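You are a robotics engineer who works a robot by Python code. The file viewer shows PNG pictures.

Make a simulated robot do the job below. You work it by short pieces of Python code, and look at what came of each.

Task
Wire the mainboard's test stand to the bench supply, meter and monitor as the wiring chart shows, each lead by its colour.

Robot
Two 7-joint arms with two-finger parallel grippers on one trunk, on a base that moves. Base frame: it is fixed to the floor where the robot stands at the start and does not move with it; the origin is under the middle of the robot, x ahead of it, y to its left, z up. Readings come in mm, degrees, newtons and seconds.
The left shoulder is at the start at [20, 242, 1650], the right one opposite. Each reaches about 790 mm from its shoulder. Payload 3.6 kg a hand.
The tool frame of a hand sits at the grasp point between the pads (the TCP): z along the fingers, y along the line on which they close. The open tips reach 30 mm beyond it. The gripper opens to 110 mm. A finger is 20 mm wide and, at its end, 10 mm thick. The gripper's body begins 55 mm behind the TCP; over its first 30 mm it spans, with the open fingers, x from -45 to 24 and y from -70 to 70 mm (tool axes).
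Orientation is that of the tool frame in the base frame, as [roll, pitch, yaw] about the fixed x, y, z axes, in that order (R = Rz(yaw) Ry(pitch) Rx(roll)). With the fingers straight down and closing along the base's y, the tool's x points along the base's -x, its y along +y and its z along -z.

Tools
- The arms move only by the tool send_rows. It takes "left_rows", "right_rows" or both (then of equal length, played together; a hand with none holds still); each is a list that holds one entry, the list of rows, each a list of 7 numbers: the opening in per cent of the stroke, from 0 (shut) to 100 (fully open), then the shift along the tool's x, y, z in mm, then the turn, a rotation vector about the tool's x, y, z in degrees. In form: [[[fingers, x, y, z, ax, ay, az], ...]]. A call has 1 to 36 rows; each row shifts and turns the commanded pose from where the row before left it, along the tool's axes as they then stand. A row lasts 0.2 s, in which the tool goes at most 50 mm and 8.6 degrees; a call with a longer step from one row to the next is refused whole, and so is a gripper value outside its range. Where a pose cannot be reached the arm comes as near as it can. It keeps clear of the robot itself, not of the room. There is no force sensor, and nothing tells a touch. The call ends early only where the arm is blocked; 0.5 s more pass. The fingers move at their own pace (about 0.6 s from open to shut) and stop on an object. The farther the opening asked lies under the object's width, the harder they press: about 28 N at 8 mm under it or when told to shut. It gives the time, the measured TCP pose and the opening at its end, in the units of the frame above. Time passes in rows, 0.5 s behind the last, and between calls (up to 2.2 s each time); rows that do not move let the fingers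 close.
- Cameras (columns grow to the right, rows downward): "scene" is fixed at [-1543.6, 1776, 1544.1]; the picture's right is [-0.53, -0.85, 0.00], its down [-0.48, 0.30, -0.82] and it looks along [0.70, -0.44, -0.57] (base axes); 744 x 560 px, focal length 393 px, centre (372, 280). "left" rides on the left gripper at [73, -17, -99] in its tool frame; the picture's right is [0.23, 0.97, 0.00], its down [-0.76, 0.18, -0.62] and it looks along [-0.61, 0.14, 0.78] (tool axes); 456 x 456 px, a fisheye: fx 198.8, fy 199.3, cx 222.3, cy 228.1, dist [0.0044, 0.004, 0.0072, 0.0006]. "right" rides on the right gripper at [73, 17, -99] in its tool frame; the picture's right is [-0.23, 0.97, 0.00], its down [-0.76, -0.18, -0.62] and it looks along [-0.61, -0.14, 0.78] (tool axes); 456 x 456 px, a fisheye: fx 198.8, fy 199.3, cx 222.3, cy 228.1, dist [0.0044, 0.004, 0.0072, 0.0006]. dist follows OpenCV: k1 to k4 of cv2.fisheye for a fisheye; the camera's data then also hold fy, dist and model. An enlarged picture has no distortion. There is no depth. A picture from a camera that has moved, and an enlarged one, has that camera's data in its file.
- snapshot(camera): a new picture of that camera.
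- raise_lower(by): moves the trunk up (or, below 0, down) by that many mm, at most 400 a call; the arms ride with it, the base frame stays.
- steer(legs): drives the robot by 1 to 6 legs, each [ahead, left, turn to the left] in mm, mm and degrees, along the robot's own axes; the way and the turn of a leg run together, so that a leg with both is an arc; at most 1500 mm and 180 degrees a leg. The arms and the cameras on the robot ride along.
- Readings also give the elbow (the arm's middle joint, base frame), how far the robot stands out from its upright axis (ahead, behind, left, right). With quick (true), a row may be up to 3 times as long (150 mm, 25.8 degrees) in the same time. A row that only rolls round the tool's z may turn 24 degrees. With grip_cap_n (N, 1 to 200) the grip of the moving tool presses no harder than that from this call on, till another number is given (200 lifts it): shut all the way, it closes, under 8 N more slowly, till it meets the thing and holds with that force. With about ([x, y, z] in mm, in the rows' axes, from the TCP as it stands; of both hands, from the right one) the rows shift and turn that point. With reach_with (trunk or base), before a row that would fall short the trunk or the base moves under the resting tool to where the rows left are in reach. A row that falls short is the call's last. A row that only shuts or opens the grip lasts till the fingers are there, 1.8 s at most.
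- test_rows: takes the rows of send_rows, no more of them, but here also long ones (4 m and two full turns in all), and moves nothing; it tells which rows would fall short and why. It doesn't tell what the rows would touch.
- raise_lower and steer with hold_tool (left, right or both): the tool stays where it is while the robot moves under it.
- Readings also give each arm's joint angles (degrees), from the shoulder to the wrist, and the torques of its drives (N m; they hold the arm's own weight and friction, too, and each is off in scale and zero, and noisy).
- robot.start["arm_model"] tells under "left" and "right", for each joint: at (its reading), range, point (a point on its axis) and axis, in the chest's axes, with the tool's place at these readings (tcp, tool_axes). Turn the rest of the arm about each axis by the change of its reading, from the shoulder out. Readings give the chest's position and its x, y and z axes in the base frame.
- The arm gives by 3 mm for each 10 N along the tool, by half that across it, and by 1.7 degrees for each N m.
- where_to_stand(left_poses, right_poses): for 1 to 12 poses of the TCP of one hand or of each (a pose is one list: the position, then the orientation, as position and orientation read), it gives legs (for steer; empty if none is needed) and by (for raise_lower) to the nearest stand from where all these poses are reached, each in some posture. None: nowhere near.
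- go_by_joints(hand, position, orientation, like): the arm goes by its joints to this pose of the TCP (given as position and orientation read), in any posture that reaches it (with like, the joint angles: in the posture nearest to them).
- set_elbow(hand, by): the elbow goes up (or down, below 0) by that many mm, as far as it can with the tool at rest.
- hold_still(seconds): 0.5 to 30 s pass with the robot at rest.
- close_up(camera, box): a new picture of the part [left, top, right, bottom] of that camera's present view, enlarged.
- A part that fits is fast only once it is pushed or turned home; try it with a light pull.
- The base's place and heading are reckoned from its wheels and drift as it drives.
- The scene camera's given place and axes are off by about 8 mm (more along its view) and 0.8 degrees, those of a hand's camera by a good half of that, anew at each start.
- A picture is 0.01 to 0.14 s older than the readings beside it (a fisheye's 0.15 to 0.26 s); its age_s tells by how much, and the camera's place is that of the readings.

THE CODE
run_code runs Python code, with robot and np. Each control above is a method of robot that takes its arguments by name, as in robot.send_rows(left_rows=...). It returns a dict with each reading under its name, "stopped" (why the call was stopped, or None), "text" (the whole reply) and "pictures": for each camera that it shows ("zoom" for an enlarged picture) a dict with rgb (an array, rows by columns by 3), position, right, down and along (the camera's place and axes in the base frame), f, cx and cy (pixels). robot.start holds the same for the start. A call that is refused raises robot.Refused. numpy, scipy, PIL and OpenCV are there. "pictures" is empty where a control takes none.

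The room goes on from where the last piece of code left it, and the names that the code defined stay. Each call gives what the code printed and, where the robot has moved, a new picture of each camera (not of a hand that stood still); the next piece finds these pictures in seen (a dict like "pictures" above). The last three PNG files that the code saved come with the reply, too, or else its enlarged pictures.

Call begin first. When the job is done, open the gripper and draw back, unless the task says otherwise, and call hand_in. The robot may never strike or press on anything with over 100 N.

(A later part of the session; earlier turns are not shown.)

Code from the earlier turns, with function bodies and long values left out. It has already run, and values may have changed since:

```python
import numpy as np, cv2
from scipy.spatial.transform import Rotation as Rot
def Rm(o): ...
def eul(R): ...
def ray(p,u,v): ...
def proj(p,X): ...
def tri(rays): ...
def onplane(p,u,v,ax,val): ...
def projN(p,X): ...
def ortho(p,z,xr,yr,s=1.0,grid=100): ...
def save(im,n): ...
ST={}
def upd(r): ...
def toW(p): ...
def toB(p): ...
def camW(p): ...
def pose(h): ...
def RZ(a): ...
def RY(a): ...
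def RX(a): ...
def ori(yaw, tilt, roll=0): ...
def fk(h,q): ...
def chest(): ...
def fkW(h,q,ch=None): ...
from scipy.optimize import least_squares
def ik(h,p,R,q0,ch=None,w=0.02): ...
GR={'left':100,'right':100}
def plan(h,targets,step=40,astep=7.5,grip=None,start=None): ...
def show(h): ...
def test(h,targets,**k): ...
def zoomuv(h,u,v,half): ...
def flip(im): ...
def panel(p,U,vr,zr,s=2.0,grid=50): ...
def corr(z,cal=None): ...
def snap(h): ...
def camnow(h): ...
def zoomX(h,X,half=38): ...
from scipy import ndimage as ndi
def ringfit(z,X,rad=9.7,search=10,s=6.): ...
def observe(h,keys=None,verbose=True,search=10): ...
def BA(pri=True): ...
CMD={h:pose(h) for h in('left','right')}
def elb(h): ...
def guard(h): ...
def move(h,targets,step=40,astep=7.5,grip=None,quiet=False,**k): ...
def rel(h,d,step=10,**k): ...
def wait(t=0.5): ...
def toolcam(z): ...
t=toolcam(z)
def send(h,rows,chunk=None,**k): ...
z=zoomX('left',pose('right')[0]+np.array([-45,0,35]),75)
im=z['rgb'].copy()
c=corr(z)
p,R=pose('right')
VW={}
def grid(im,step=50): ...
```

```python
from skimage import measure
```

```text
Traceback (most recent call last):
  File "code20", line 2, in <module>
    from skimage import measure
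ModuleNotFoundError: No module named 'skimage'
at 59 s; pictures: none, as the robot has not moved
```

```python
from scipy.spatial import ConvexHull
def score(im,col):
    f=ndi.gaussian_filter(im.astype(float),(0.8,0.8,0)); R,G,B=f[...,0],f[...,1],f[...,2]; s=R+G+B+12
    if col=='red': return (R-G)/s-0.17
    if col=='yellow': return ((R+G)/2-B)/s-0.2
    if col=='blue': return (B-R)/s-0.12
    if col=='black': return np.minimum((THB[0]-s/3)/200,(R-G)/s+0.03)
THB=[58]
def contour(z,col,near=None,rad=None):
    im=z['rgb']; sc=score(im,col); m=(sc>0).astype('u1')
    m=ndi.binary_fill_holes(cv2.morphologyEx(m,cv2.MORPH_CLOSE,np.ones((3,3)))).astype('u1')
    big=cv2.resize(ndi.gaussian_filter(m.astype('f4'),0.8),None,fx=3,fy=3,interpolation=cv2.INTER_LINEAR)>0.5
    cs,_=cv2.findContours(big.astype('u1'),cv2.RETR_EXTERNAL,cv2.CHAIN_APPROX_NONE)
    P=np.vstack([c[:,0,:] for c in cs if len(c)>150]).astype(float); P=(P+0.5)/3-0.5; P=P[::6]
    f=ndi.gaussian_filter(im.astype(float),(1.2,1.2,0)); g=((f[...,1]-f[...,0])/(f.sum(-1)+12)>0.055)&(f[...,1]>f[...,2])
    g=ndi.binary_dilation(ndi.binary_opening(g,iterations=2),iterations=6)
    ok=~g[np.clip(P[:,1].round().astype(int),0,455),np.clip(P[:,0].round().astype(int),0,455)]
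    ok&=(P.min(1)>2)&(P.max(1)<453)
    return P[ok]
_d=np.array([[x,y,zz] for x in(-1,0,1) for y in(-1,0,1) for zz in(-1,0,1) if(x,y,zz)!=(0,0,0)],float); _d/=np.linalg.norm(_d,axis=1)[:,None]
_c=np.array([[x,y,zz] for x in(-1,1) for y in(-1,1) for zz in(-1,1)],float)
def boxpts(dim,r=1.3):
    return np.vstack([c*(np.array(dim)/2-r)+r*_d[(_d*c>=0).all(1)] for c in _c])
def hull2(c,X):
    u,v=projN(c,X); Q=np.c_[u,v]; return Q[ConvexHull(Q).vertices]
def sdist(H,P):
    A=H;B=np.roll(H,-1,0);E=B-A; t=np.clip(((P[:,None]-A)*E).sum(-1)/(E*E).sum(-1),0,1)
    d=np.linalg.norm(P[:,None]-A-t[...,None]*E,axis=-1).min(1)
    ins=((E[:,0]*(P[:,None,1]-A[:,1])-E[:,1]*(P[:,None,0]-A[:,0]))>0).all(1)
    return np.where(ins,-d,d)
DIM={'ban':np.array([30,14,14.]),'vid':np.array([28,21,12.])}
def PR(x): return RZ(x[3])@RY(x[4])@RX(x[5])
def fitplug(views,col,x0,free=(0,1,3),dim=None,coarse=True,pri=None):
    # x: u,v,z,yaw,pitch,roll,L,W,H
    dim=DIM['vid' if col=='blue' else 'ban'] if dim is None else dim
    x=np.r_[x0[:6],dim].astype(float); free=list(free); cs=[corr(z) for z in views]; Ps=[contour(z,col) for z in views]
    def res(y,Q):
        w=x.copy(); w[free]=y; X=boxpts(w[6:9])@PR(w).T+w[:3]
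        o=[sdist(hull2(c,X),P)*((w[:3]-c['position'])@c['along'])/c['f'] for c,P in zip(cs,Q)]
        if pri is not None: o.append((w[:6]-np.array(x0[:6]))/np.array(pri))
        return np.concatenate(o)
    for gate,fs in ([(12,2.),(5,1.)] if coarse else [])+[(2.5,.4),(1.2,.2)]:
        Q=[]
        for c,P in zip(cs,Ps):
            X=boxpts(x[6:9])@PR(x).T+x[:3]; k=((x[:3]-c['position'])@c['along'])/c['f']
            cone=np.array([[-x[6]/2-a,b*np.cos(t),b*np.sin(t)] for a,b in((0,4.5),(30,4.5)) for t in np.arange(0,6.28,.8)])@PR(x).T+x[:3]
            Q.append(P[(abs(sdist(hull2(c,X),P))*k<gate)&(sdist(hull2(c,cone),P)*k>0.5)])
        s=least_squares(res,x[free],args=(Q,),loss='soft_l1',f_scale=fs,diff_step=None,x_scale=1.0,max_nfev=25); x[free]=s.x
    global LASTQ; LASTQ=Q
    return x,float(np.sqrt(np.mean(s.fun**2))),[len(q) for q in Q]
def draw(z,x,Q=None,extra=(),col=(0,255,0)):
    c=corr(z); im=z['rgb'].copy(); X=boxpts(x[6:9])@PR(x).T+x[:3]
    cv2.polylines(im,[(hull2(c,X)*16).round().astype('i4')],True,col,1,cv2.LINE_AA,4)
    if Q is not None:
        for q in Q[::2]: im[int(round(q[1])),int(round(q[0]))]=(255,255,255)
    for e in extra:
        uv=proj(c,e); cv2.circle(im,(int(uv[0]*16),int(uv[1]*16)),24,(255,0,255),-1,cv2.LINE_AA,4)
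    return im
vs=[VW['r0'],VW['r1'],VW['l0']]
x,e,n=fitplug(vs,'red',[673,-222,859,-90,0,0],free=(0,1,2,3,6,7,8))
with np.printoptions(precision=2): print(x,e,n)
tip=x[:3]+PR(x)@np.array([x[6]/2+15,0,0])
a=np.hstack([draw(z,x,q,[tip]) for z,q in zip(vs,LASTQ)])
VW['r1c']=zoomX('right',[700,-122,858],45); VW['l1c']=zoomX('left',[700,-122,858],38)
vs=[VW['r1c'],VW['l1c']]
x,e,n=fitplug(vs,'blue',[700,-122,858,-90,0,0],free=(0,1,2,3,6,7,8))
with np.printoptions(precision=2): print(x,e,n)
b=np.hstack([draw(z,x,q) for z,q in zip(vs,LASTQ)]+[np.zeros((456,456,3),'u1')])
save(np.vstack([a,b]),'o.png')
```

```text
[ 671.54 -224.87  858.13  -88.49    0.      0.     33.25   12.78   12.63] 0.2368583959039044 [129, 148, 21]
[ 704.09 -123.11  856.62  -92.83    0.      0.     28.99   19.18   12.07] 0.34729960345615174 [113, 61]
at 59 s; pictures: o.png
```

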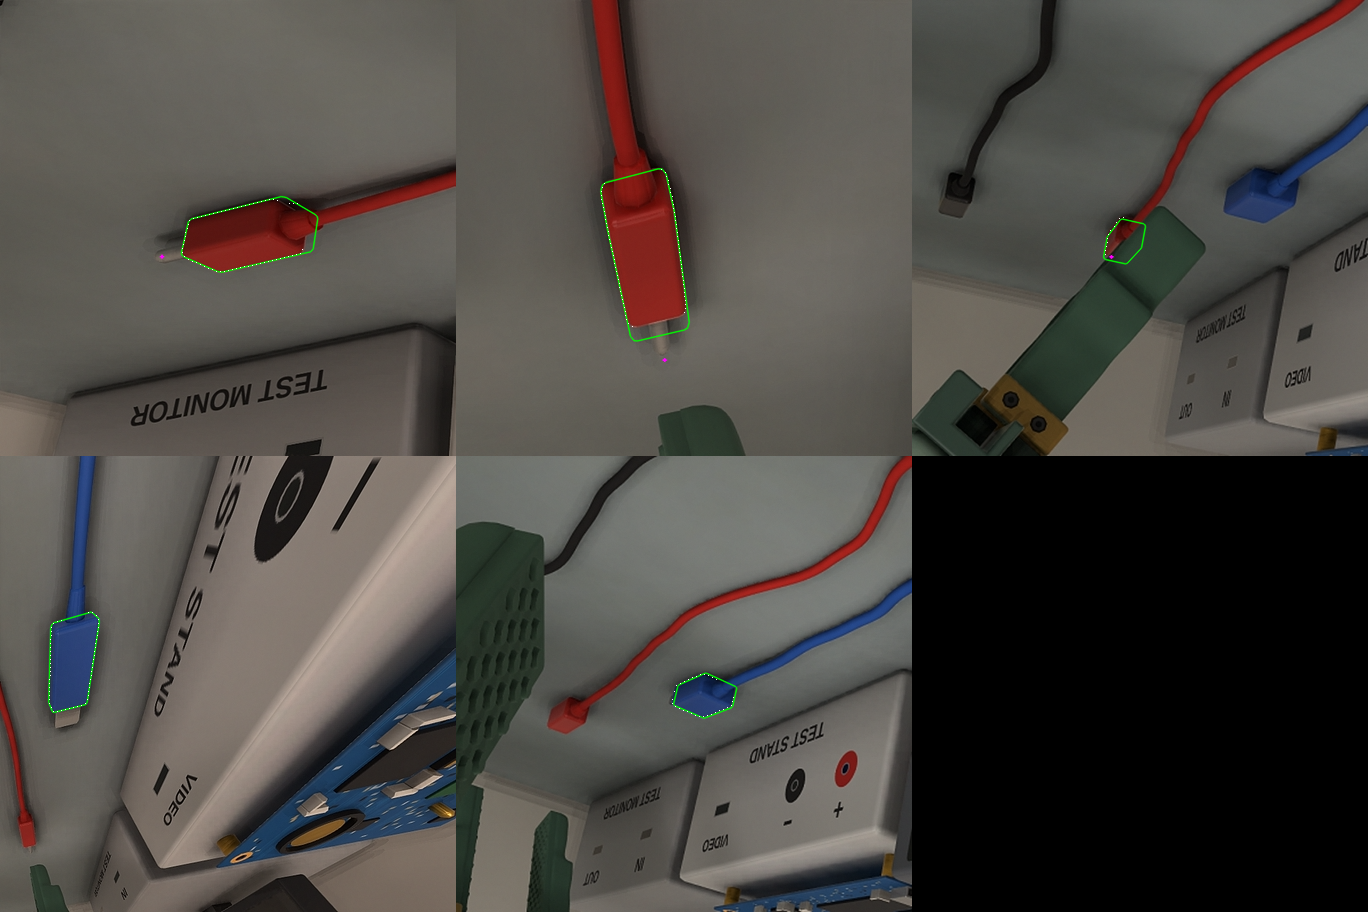

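```python
with np.printoptions(precision=2):
  for zc in (855,858,861):
    for k in('r0','r1'):
        x,e,n=fitplug([VW[k]],'red',[672,-224,zc,-90,0,0],free=(0,1,3,6,7,8),dim=[30,13,13]); print(zc,k,x,round(e,2),n)
    for k in('r1c','l1c'):
        x,e,n=fitplug([VW[k]],'blue',[704,-123,zc-1,-90,0,0],free=(0,1,3,6,7,8),dim=[29,20,12]); print(zc,k,x,round(e,2),n)
  x,e,n=fitplug([VW['r1b']],'black',[595,-215,858,-90,0,0],free=(0,1,3,6,7,8),dim=[30,13,13]); print(x,e,n)
print(CMD['right'][0],pose('right')[0],CMD['left'][0],pose('left')[0])
for i in range(3):
    wait(); print(pose('right')[0],pose('left')[0],ST['right_orientation'],ST['robot x, y, heading'])
```

```text
855 r0 [ 675.57 -231.14  855.    -88.16    0.      0.     31.11   12.81   13.11] 0.17 [134]
855 r1 [ 671.59 -225.89  855.    -88.72    0.      0.     31.51   13.12   10.77] 0.08 [173]
855 r1c [ 704.83 -123.91  854.    -92.68    0.      0.     29.41   19.44   12.38] 0.14 [113]
855 l1c [ 706.02 -130.09  854.    -92.77    0.      0.     29.95   19.65   11.61] 0.13 [65]
858 r0 [ 671.69 -226.62  858.    -88.16    0.      0.     30.38   12.52   12.82] 0.16 [134]
858 r1 [ 671.48 -222.97  858.    -88.71    0.      0.     31.04   12.88   10.41] 0.07 [172]
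858 r1c [ 704.08 -122.93  857.    -92.69    0.      0.     28.85   19.08   12.18] 0.13 [113]
858 l1c [ 703.06 -123.1   857.    -92.77    0.      0.     29.54   19.38   11.46] 0.13 [65]
861 r0 [ 667.82 -222.1   861.    -88.16    0.      0.     29.65   12.22   12.52] 0.16 [134]
861 r1 [ 671.36 -220.01  861.    -88.71    0.      0.     30.45   12.62   10.22] 0.07 [172]
861 r1c [ 703.32 -121.96  860.    -92.68    0.      0.     28.3    18.72   11.93] 0.13 [113]
861 l1c [ 700.09 -116.1   860.    -92.85    0.      0.     29.06   19.1    11.33] 0.13 [65]
[ 589.67 -214.    858.    -92.55    0.      0.     28.73   12.91   17.08] 0.3597902826033232 [167]
[ 650. -190.  950.] [ 649.3 -191.3  950.8] [ 570.  270. 1030.] [ 569.4  272.  1029. ]
[ 649.3 -191.4  950.8] [ 569.4  272.  1029. ] [179.9, 25.2, 100.8] [148.3, 119.7, 11.1]
[ 649.4 -191.5  950.8] [ 569.4  272.  1029. ] [179.9, 25.2, 100.8] [148.3, 119.7, 11.1]
[ 649.4 -191.5  950.8] [ 569.4  272.  1029. ] [179.9, 25.2, 100.8] [148.3, 119.7, 11.1]
at 60 s; pictures: scene
```

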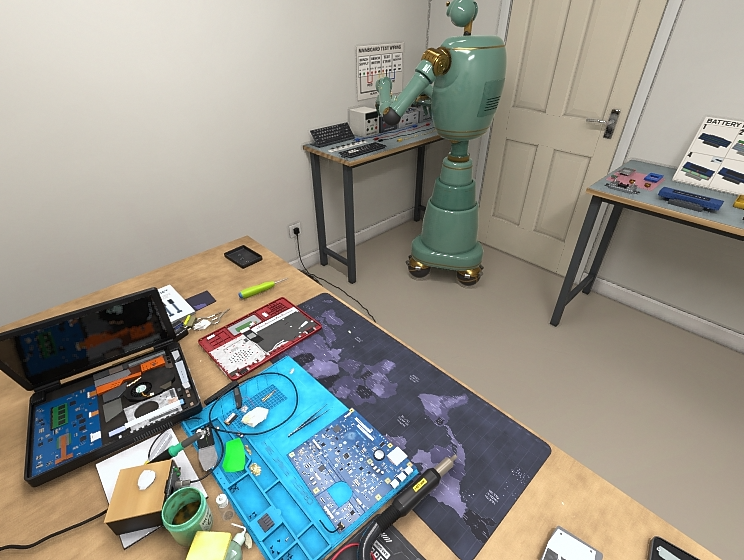

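```python
TZ=851.4; DIM['ban']=np.array([30.2,12.6,12.6]); DIM['vid']=np.array([29.3,19.4,11.8])
def kind(col): return 'vid' if col=='blue' else 'ban'
def see(h,col,x0,half=38,free=(0,1,3),showit=True):
    z=zoomX(h,x0[:3],half); x,e,n=fitplug([z],col,x0,free=free)
    with np.printoptions(precision=1): print('see',h,col,x[:6],'e%.2f'%e,n)
    global LASTIM; LASTIM=draw(z,x,LASTQ[0])
    return x
def grasp_pose(x,tilt=25,clear=1.5,back=4,up=0):
    t=np.radians(tilt); fw=10*np.cos(t)+30*np.sin(t)+back-15; dn=10*np.sin(t)+30*np.cos(t)
    p=np.array([x[0],x[1],TZ+clear+dn+up])-fw*RZ(x[3])[:,0]
    return p,ori(x[3],tilt)
xp=np.array([671.5,-224,TZ+6.3,-88.5,0,0])
r=move('right',grasp_pose(xp,up=30),grip=28); wait()
xp=see('right','red',xp); a=LASTIM
r=move('right',grasp_pose(xp,up=0),step=10); wait()
x2=see('right','red',xp); b=LASTIM
z=zoomX('left',xp[:3],38)
save(np.hstack([a,b,flip(z['rgb'])]),'o.png')
```

```text
right p [ 670.  -215.3  915.2] yaw -88.4 tilt 25.2 roll -0.1 w 31.1 elb [ 381.6 -126.2 1058.5] q [  31.9   -4.7    3.4   73.4   11.5 -123.2  124.6]
see right red [ 670.7 -223.5  857.7  -88.9    0.     0. ] e0.22 [235]
right p [ 667.9 -212.2  884.1] yaw -88.8 tilt 25.1 roll -0.1 w 31.1 elb [ 376.3 -133.6 1055.8] q [  31.3   -3.4    1.6   67.9   10.1 -116.7  125.4]
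see right red [ 671.4 -222.   857.7  -89.6    0.     0. ] e0.26 [229]
at 63 s; pictures: scene, right, o.png
```

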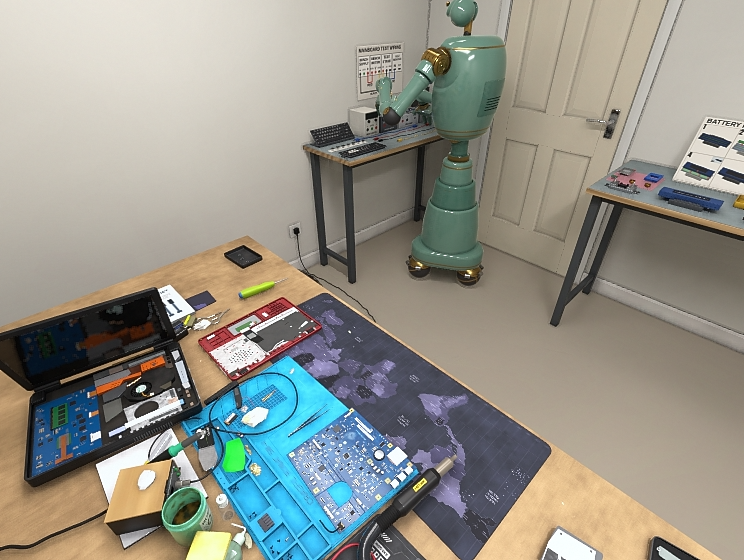

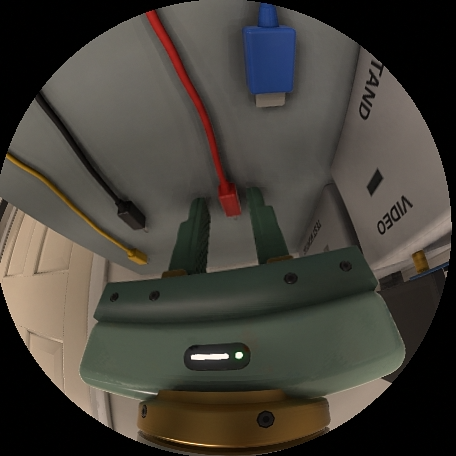

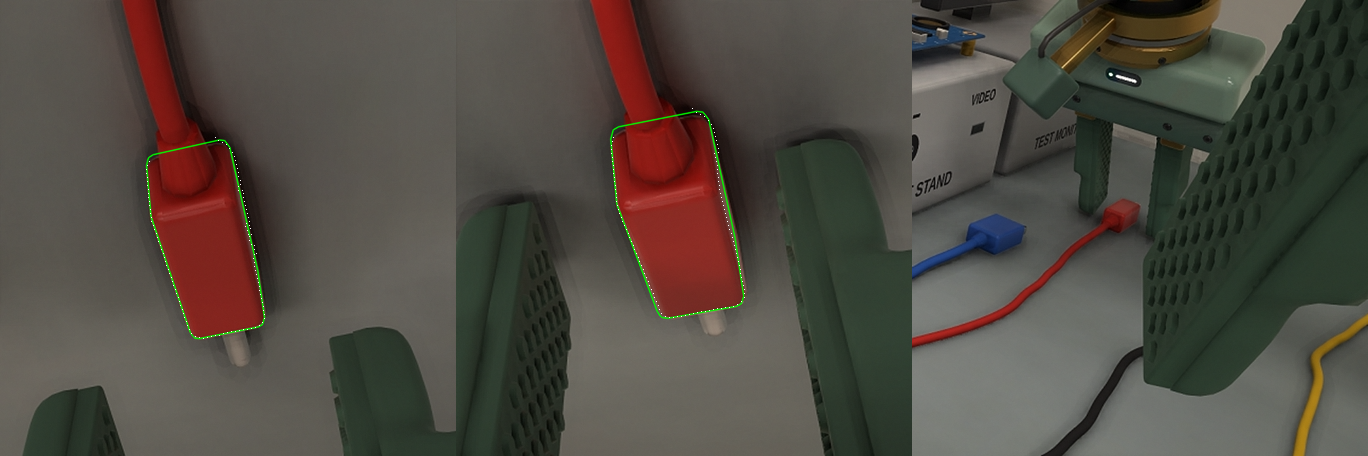

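```python
def grip(h,g,n=1,**k):
    return send(h,[[g,0,0,0,0,0,0]]*n,**k)
d=grasp_pose(x2)[0]-pose('right')[0]; print(d); d[2]=0
r=rel('right',d)
r=grip('right',0); show('right')
r=rel('right',[0,0,25]); wait()
def inhand(h,col,views,x0=None,pri=(3,3,3,3,6,3)):
    p,R=views[0]['tool'] if views[0]['hand']==h else pose(h)
    if x0 is None:
        Rp=R@HELD[h][1]; x0=np.r_[p+R@HELD[h][0],Rot.from_matrix(Rp).as_euler('ZYX',degrees=True)]
    x,e,n=fitplug(views,col,x0,free=range(6),pri=pri)
    with np.printoptions(precision=2): print('inhand',x[:6],'tool',R.T@(x[:3]-p),Rot.from_matrix((R@HELD[h][1]).T@PR(x)).as_euler('ZYX',degrees=True),'e%.2f'%e,n)
    global LASTIM; LASTIM=np.hstack([flip(draw(z,x,q)) for z,q in zip(views,LASTQ)])
    return x
HELD={}
def setheld(h,col,tilt=25,clear=1.5,back=4):
    x=np.array([0,0,TZ+DIM[kind(col)][2]/2,0,0,0]); p,R=grasp_pose(x,tilt,clear,back); HELD[h]=(R.T@(x[:3]-p),R.T,col)
def heldX(h): p,R=pose(h); return p+R@HELD[h][0]
setheld('right','red'); print(HELD)
z=zoomX('right',heldX('right')); z2=zoomX('left',heldX('right'))
x=inhand('right','red',[z]); save(np.hstack([LASTIM,flip(draw(z2,x))]),'o.png')
```

```text
[2.  1.7 0.4]
right p [ 672.2 -211.8  884.5] yaw -88.8 tilt 25.1 roll -0.1 w 31.1 elb [ 381.3 -134.  1059.7] q [  32.    -3.5    1.6   67.1    9.9 -116.5  125.5]
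right p [ 672.6 -211.7  884. ] yaw -88.9 tilt 25.1 roll -0.2 w 12.1 elb [ 380.6 -131.2 1058.4] q [  32.1   -3.5    1.5   66.8    9.9 -116.4  125.5]
right p [ 671.1 -212.   910.5] yaw -88.9 tilt 25.1 roll -0.2 w 12.1 elb [ 379.3 -126.7 1056.8] q [  32.3   -4.7    3.    71.8   11.3 -122.4  125.5]
{'right': (array([ 1.5,  0. , 28.7]), array([[-0.9,  0. , -0.4],
       [ 0. ,  1. ,  0. ],
       [ 0.4,  0. , -0.9]]), 'red')}
inhand [ 670.66 -223.23  882.99  -89.04    1.1    -2.08] tool [ 1.54 -0.76 29.33] [-0.15  1.2  -1.9 ] e0.27 [144]
at 66 s; pictures: scene, right, o.png
```

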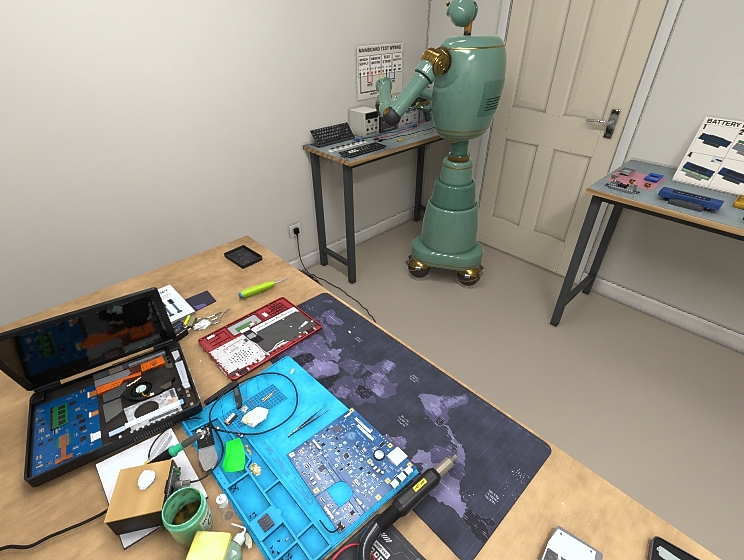

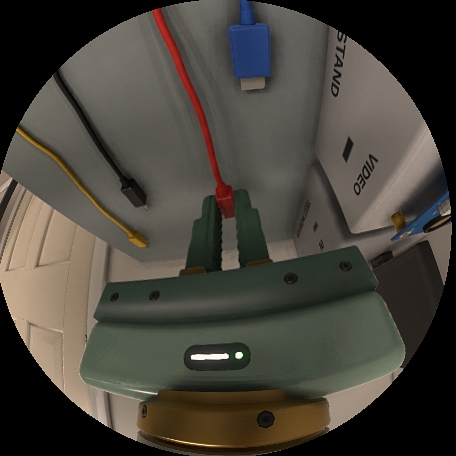

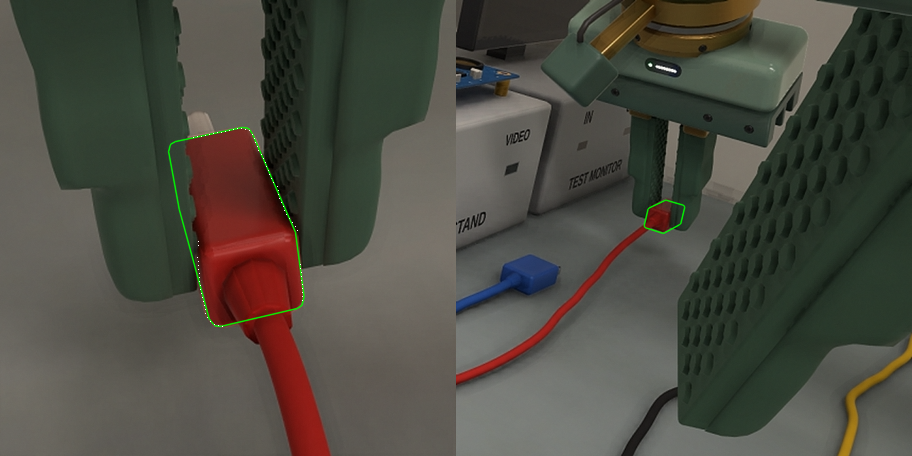

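```python
r=move('left',([560,400,1080],ori(-50,25)))
r=move('right',[([650,-170,940],ori(-90,25)),([625,-70,940],ori(-90,25))],step=25); wait()
def top(hs=('left','right'),xr=(440,800),yr=(-420,450),z=854,s=1.4):
    return np.vstack([ortho(corr(snap(h)),z,xr,yr,s,50) for h in hs])
save(top(),'o.png')
```

```text
left p [ 561.  399. 1078.] yaw -49.8 tilt 24.9 roll -0.4 w 110.0 elb [ 271.2  603.1 1175.4] q [  17.1   61.2  -11.5  123.2  105.4 -101.1   18.1]
right p [624.6 -70.  938.7] yaw -89.9 tilt 25.1 roll 0.2 w 12.1 elb [ 355.9  -78.7 1051.9] q [  27.6  -11.9  -15.7   81.2   31.3 -149.8  160.2]
at 71 s; pictures: scene, right, left, o.png
```

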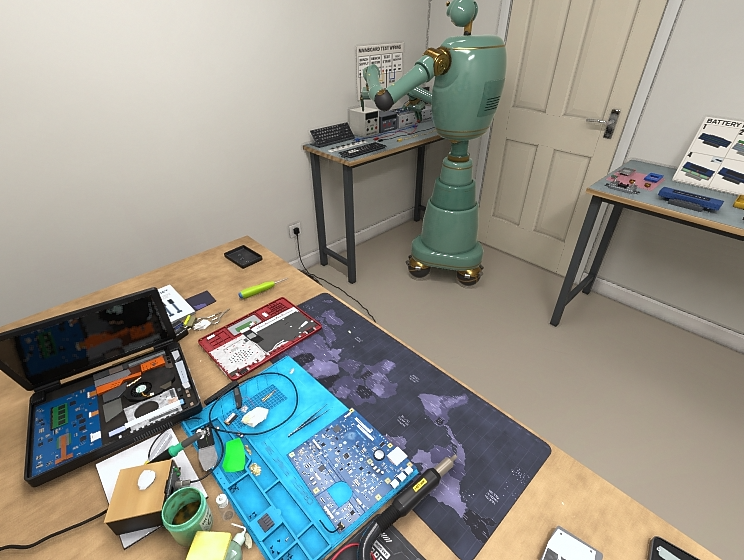

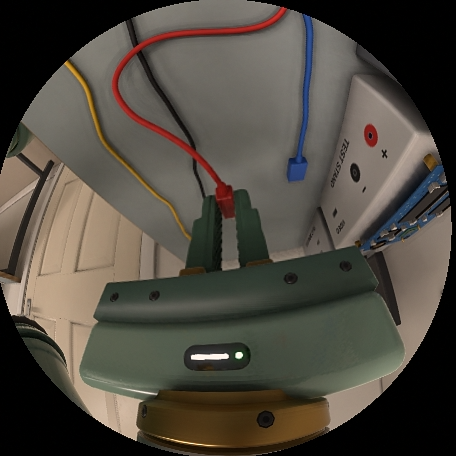

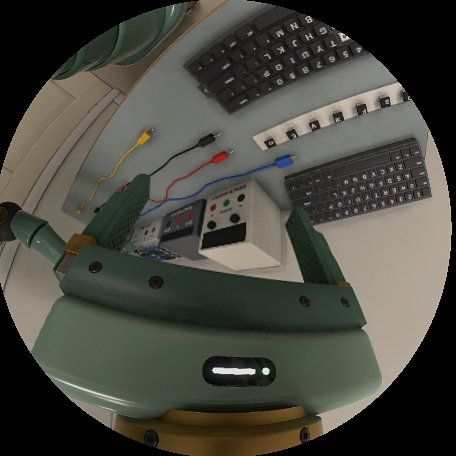

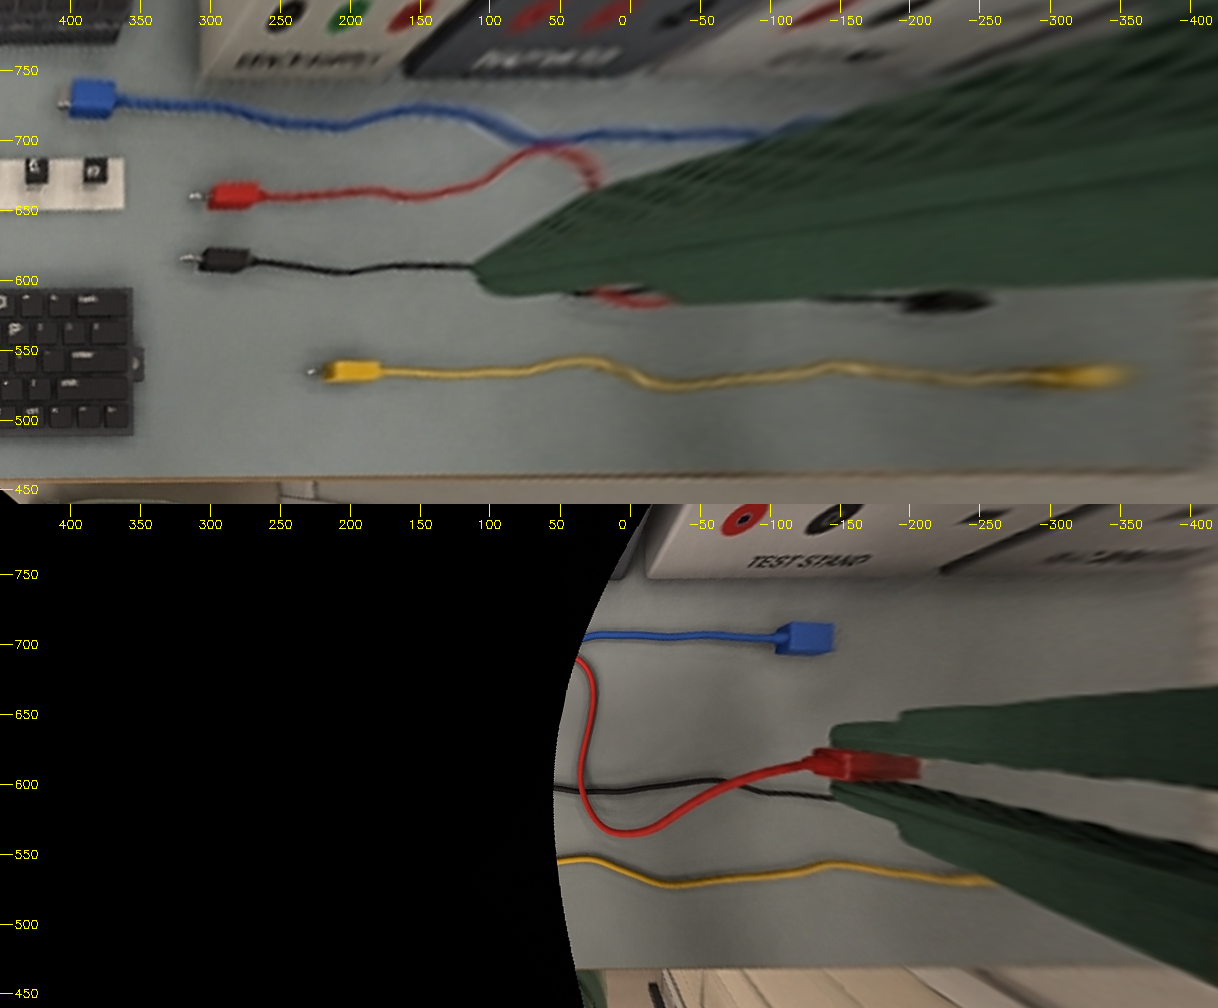

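```python
r=move('right',[([560,-110,940],ori(-80,25)),([520,-130,940],ori(-80,25))],step=25); wait()
r=move('left',([520,330,1100],ori(-20,10)))
r=upd(robot.set_elbow(hand='left',by=-100)); wait()
save(top(),'o.png')
```

```text
right p [ 520.  -130.5  941.5] yaw -80.1 tilt 24.9 roll -0.1 w 12.1 elb [ 245.9 -118.5 1006.3] q [   5.5   -4.7  -15.6  113.9   35.8 -157.4  149.2]
left p [ 521.4  329.5 1098.9] yaw -20.0 tilt 9.8 roll 0.2 w 110.0 elb [ 353.5  580.8 1202.1] q [  49.6   56.6  -46.7  134.4  114.9 -127.7   90.4]
at 77 s; pictures: scene, right, left, o.png
```

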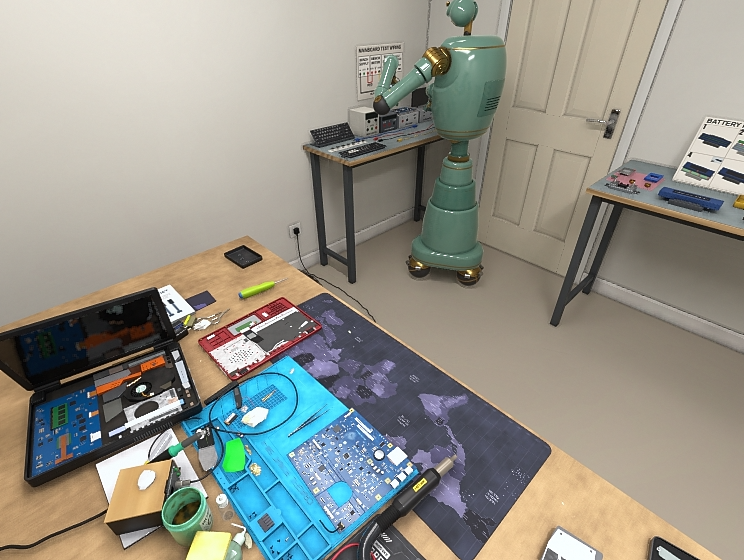

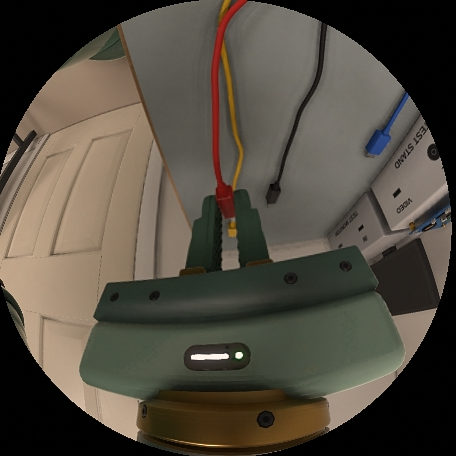

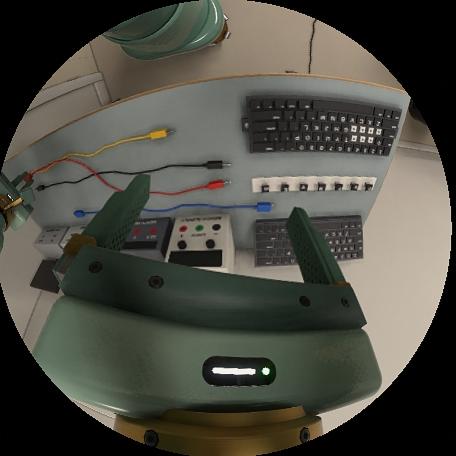

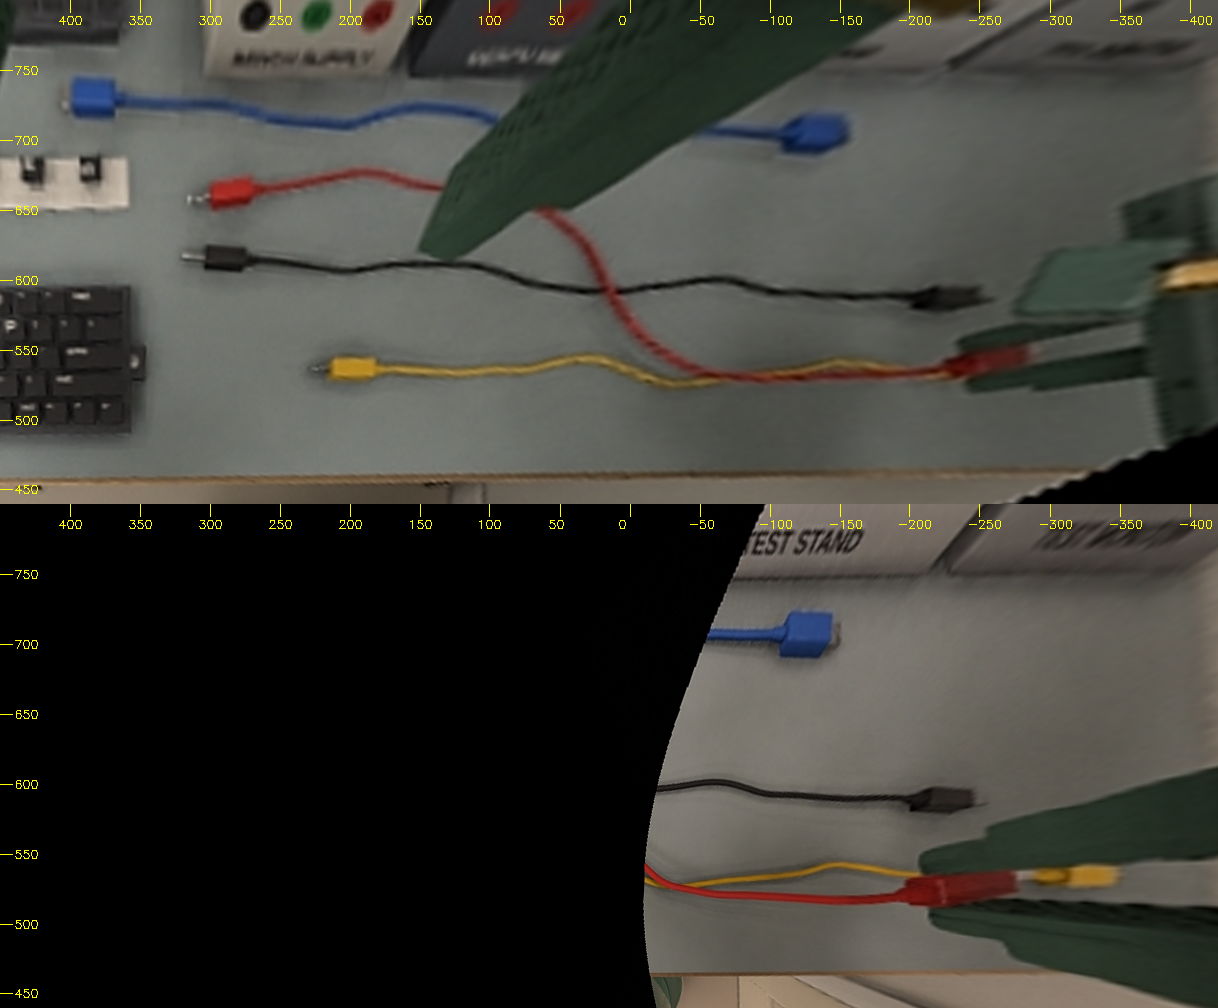

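```python
def place(h,u,v,yaw,tilt=25,openg=28,up=45):
    x=np.array([u,v,0,yaw,0,0]); p,R=grasp_pose(x,tilt)
    move(h,(p+[0,0,25],R),step=25,quiet=True); move(h,(p+[0,0,0.3],R),step=8)
    grip(h,openg); rel(h,[0,0,up],step=20,quiet=True)
place('right',503,-135,-88)
xp=np.array([591,-214,TZ+6.3,-92,0,0])
r=move('right',grasp_pose(xp,up=35),grip=28); wait()
xp=see('right','black',xp); a=LASTIM
save(a,'o.png')
```

```text
right p [ 502.9 -124.3  886.4] yaw -87.7 tilt 25.3 roll -0.1 w 12.1 elb [ 225.8 -124.5 1003.6] q [   2.    -3.4  -17.   106.3   26.7 -143.4  151.9]
STOPPED None ["right hand out of reach, approached as far as the arm can: row 3 (row 3: the arm would meet the robot's body; short by 6.0 mm and 0.0 degrees)"]
right p [ 590.6 -203.3  920. ] yaw -91.7 tilt 24.8 roll -0.1 w 31.0 elb [ 310.4 -139.1 1023.4] q [  18.    -2.    -3.    95.    28.  -142.2  141.2]
see right black [ 587.2 -216.5  857.7  -93.6    0.     0. ] e0.40 [248]
at 83 s; pictures: scene, right, o.png
```

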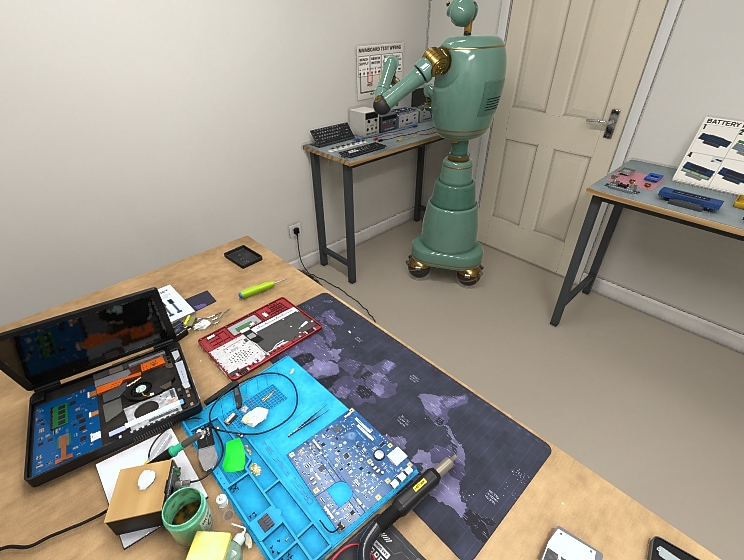

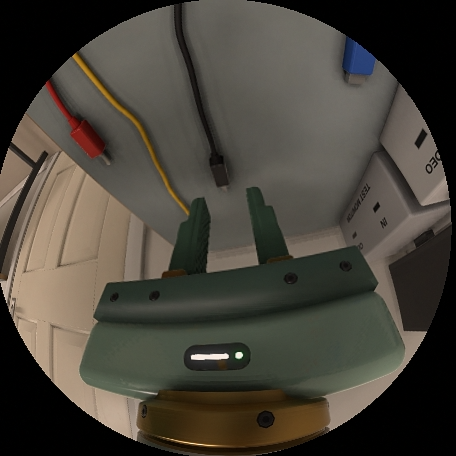

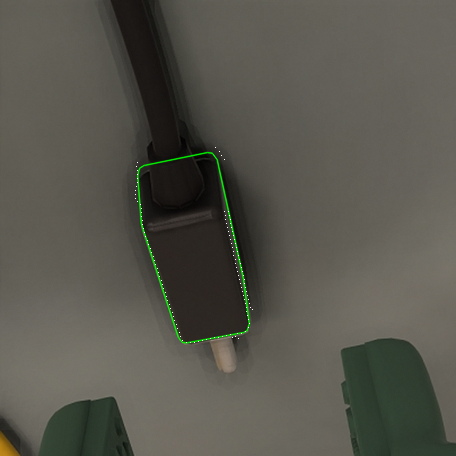

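```python
z=zoomX('right',xp[:3]); f=ndi.gaussian_filter(z['rgb'].astype(float),(2,2,0))
print([f[v,u] for u,v in((200,280),(180,190),(225,175),(250,270),(135,200),(300,200))])
def pick(h,col,x,tilt=25,back=4,lift=25,clear=1.5):
    move(h,grasp_pose(x,tilt,clear,back,up=4),step=12,quiet=True); wait()
    x=see(h,col,x); a=LASTIM
    p,R=grasp_pose(x,tilt,clear,back); d=p-pose(h)[0]; d[2]=p[2]-CMD[h][0][2]; print('corr',d)
    assert np.linalg.norm(d[:2])<8
    move(h,(CMD[h][0]+d,R),step=5); grip(h,0); print('width',ST[h+'_grip_width'])
    rel(h,[0,0,lift],quiet=True); wait(); setheld(h,col,tilt,clear,back)
    z=zoomX(h,heldX(h)); x=inhand(h,col,[z]); save(np.hstack([flip(a),LASTIM]),'o.png'); return x
THB[0]=50
x=pick('right','black',xp)
```

```text
[array([38.8, 34.6, 29.9]), array([16.7, 14.3, 12.8]), array([13.8, 11.9, 10.3]), array([38.4, 33.3, 29.6]), array([74.3, 72. , 65.3]), array([71.5, 69.4, 63.2])]
see right black [ 587.5 -213.7  857.7  -94.5    0.     0. ] e0.57 [287]
corr [ 0.1  1.9 -4. ]
right p [ 587.2 -204.7  885.1] yaw -94.1 tilt 24.9 roll -0.1 w 31.0 elb [ 305.  -151.1 1021.9] q [  16.9    0.3   -5.1   89.4   25.8 -134.2  142.6]
width 12.0
inhand [ 587.8  -218.04  879.35  -93.57   -1.46   -2.45] tool [-0.31  0.63 33.82] [ 0.61 -1.56 -2.27] e0.26 [103]
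at 87 s; pictures: scene, right, o.png
```

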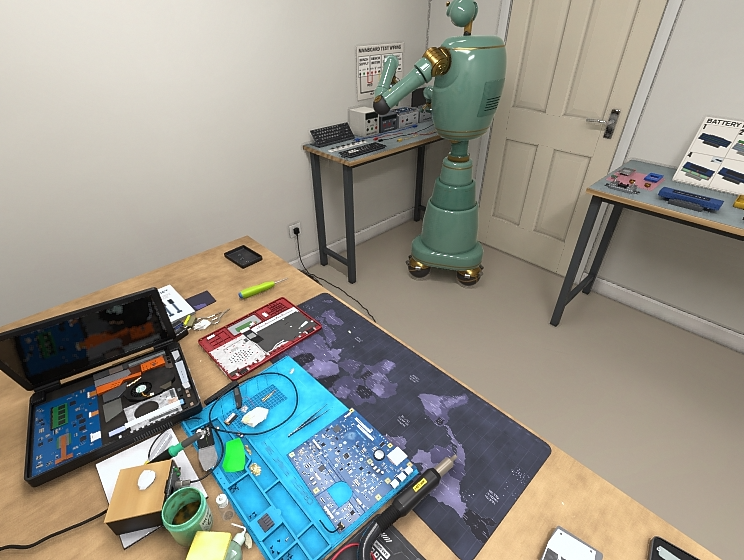

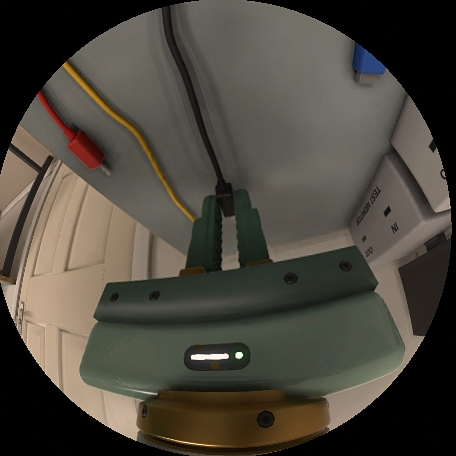

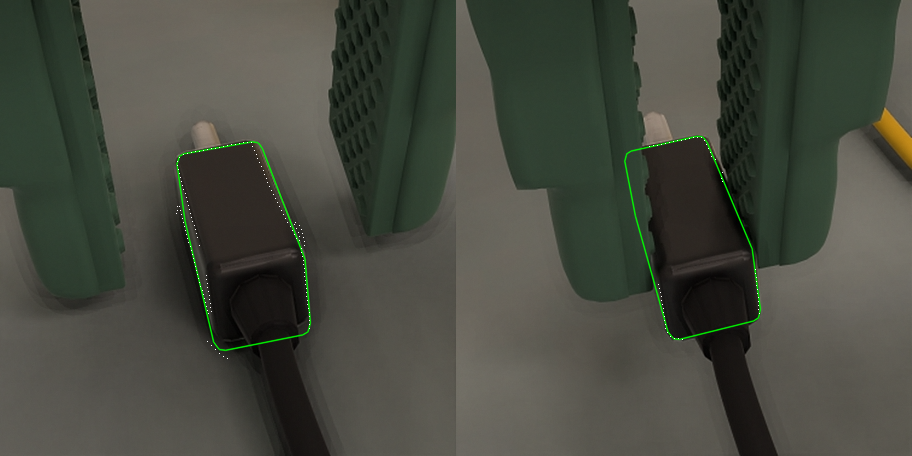

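```python
r=move('right',[([575,-150,935],ori(-65,25)),([605,-70,925],ori(-20,25))],step=25); wait()
r=move('left',([540,220,1080],ori(-50,15))); wait()
save(top(),'o.png')
```

```text
right p [604.3 -71.2 926. ] yaw -20.0 tilt 25.1 roll 0.1 w 12.0 elb [ 310.2 -224.3 1026.4] q [  19.    16.7  -36.9  107.2   41.6 -117.9   97.1]
left p [ 540.8  218.  1078.6] yaw -49.9 tilt 15.1 roll -0.1 w 110.0 elb [ 387.9  455.4 1091.9] q [  37.4   26.3  -36.5  127.6  115.6 -153.4   76.8]
at 93 s; pictures: scene, right, left, o.png
```

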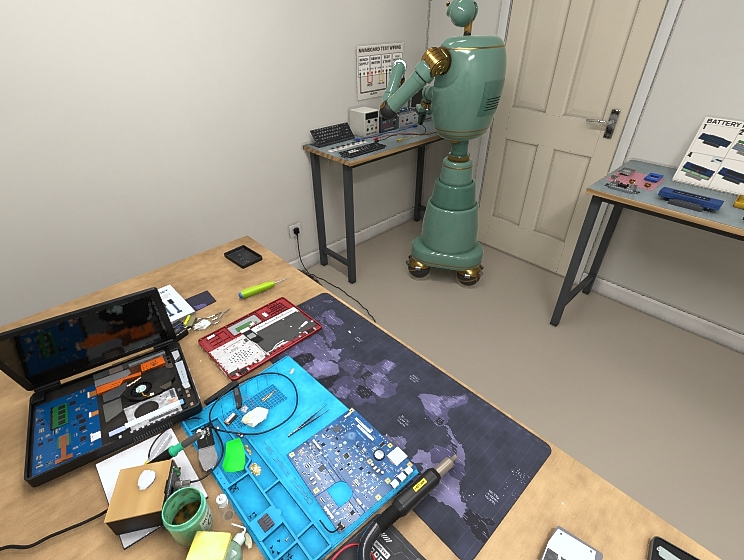

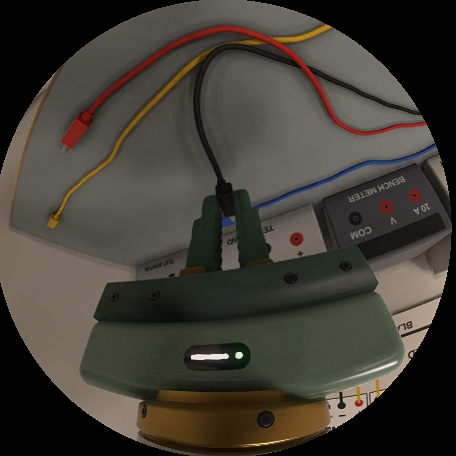

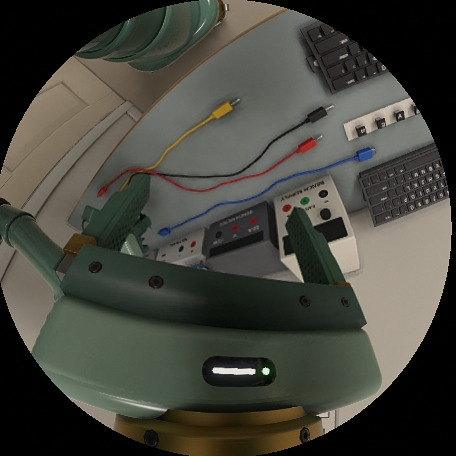

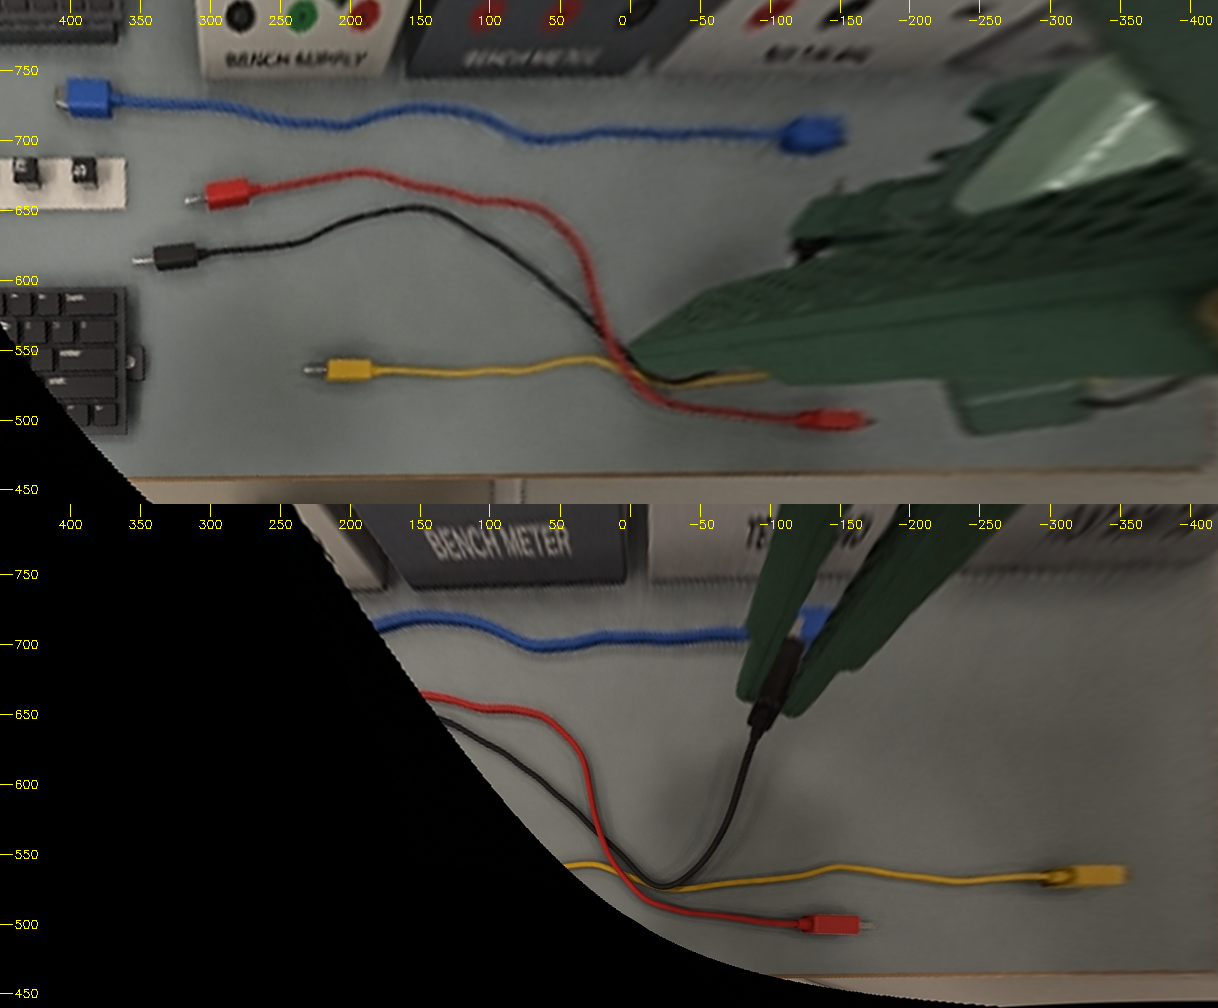

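```python
place('right',618,-82,-25,up=60)
r=move('right',([660,-112,960],ori(-90,25)),grip=70); wait()
xb=see('right','blue',np.array([704,-123,TZ+5.9,-92.7,0,0]))
save(np.hstack([flip(LASTIM)]),'o.png')
```

```text
right p [606.9 -76.2 886.9] yaw -25.0 tilt 25.2 roll 0.1 w 12.0 elb [ 311.6 -222.4 1029.6] q [  19.2   17.2  -39.6   99.9   36.1 -109.5   99.5]
right p [ 660.1 -111.7  959.1] yaw -89.9 tilt 24.9 roll 0.1 w 77.3 elb [ 381.9  -85.4 1068.1] q [  33.1  -11.8   -7.1   77.7   23.9 -144.3  147.8]
see right blue [ 702.1 -122.6  857.3  -92.7    0.     0. ] e0.15 [205]
at 101 s; pictures: scene, right, o.png
```

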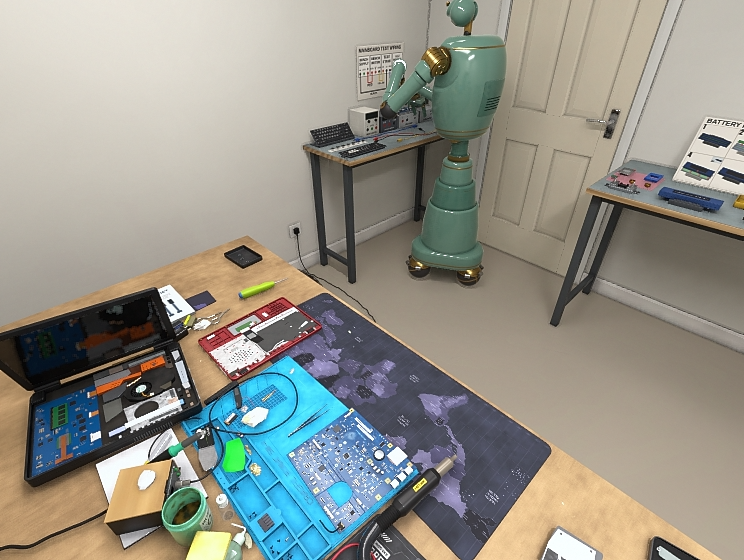

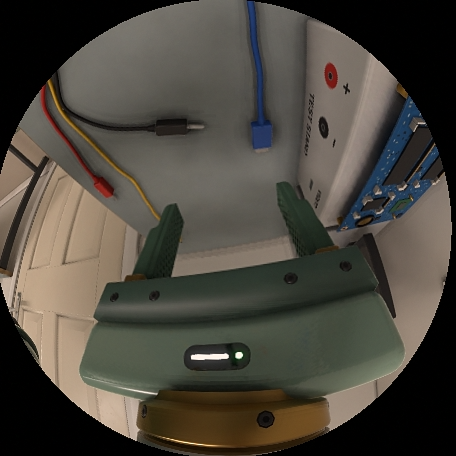

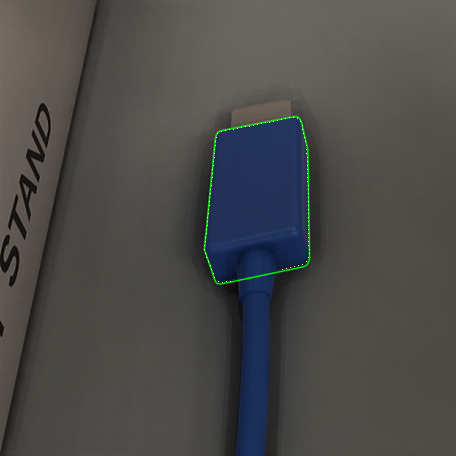

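```python
c=corr(snap('right')); print('black',onplane(c,157,127,2,860),onplane(c,187,127,2,860),onplane(c,204,125,2,858))
r=move('right',[([678,-113,920],ori(-90,25))],step=15); wait()
z=snap('right'); a=z['rgb']
r=move('right',[([678,-113,885.5],ori(-90,25))],step=10)
assert not r['stopped']
r=rel('right',[-30,0,0],step=6); r=rel('right',[6,0,0],quiet=True); wait()
xb=see('right','blue',np.array([677,-123,TZ+5.9,-92.7,0,0]))
save(np.hstack([flip(a),flip(LASTIM)]),'o.png')
```

```text
black [608. -83. 860.] [634.1 -92.9 860. ] [649.4 -96.9 858. ]
right p [ 677.8 -112.9  921.9] yaw -89.7 tilt 24.9 roll 0.1 w 77.3 elb [ 395.2 -101.2 1075.1] q [  36.    -8.   -11.6   66.2   23.1 -132.1  146.7]
right p [ 676.8 -111.9  886.4] yaw -89.7 tilt 24.9 roll 0.1 w 77.3 elb [ 395.3 -114.3 1071.2] q [  36.5   -5.3  -16.3   59.8   23.5 -123.8  146.9]
right p [ 647.3 -112.3  887.3] yaw -89.6 tilt 24.8 roll 0.2 w 77.3 elb [ 367.5 -111.8 1052.9] q [  29.7   -6.   -14.5   69.9   22.8 -128.7  147.4]
see right blue [ 674.  -117.8  857.3 -105.2    0.     0. ] e0.16 [277]
at 106 s; pictures: scene, right, o.png
```

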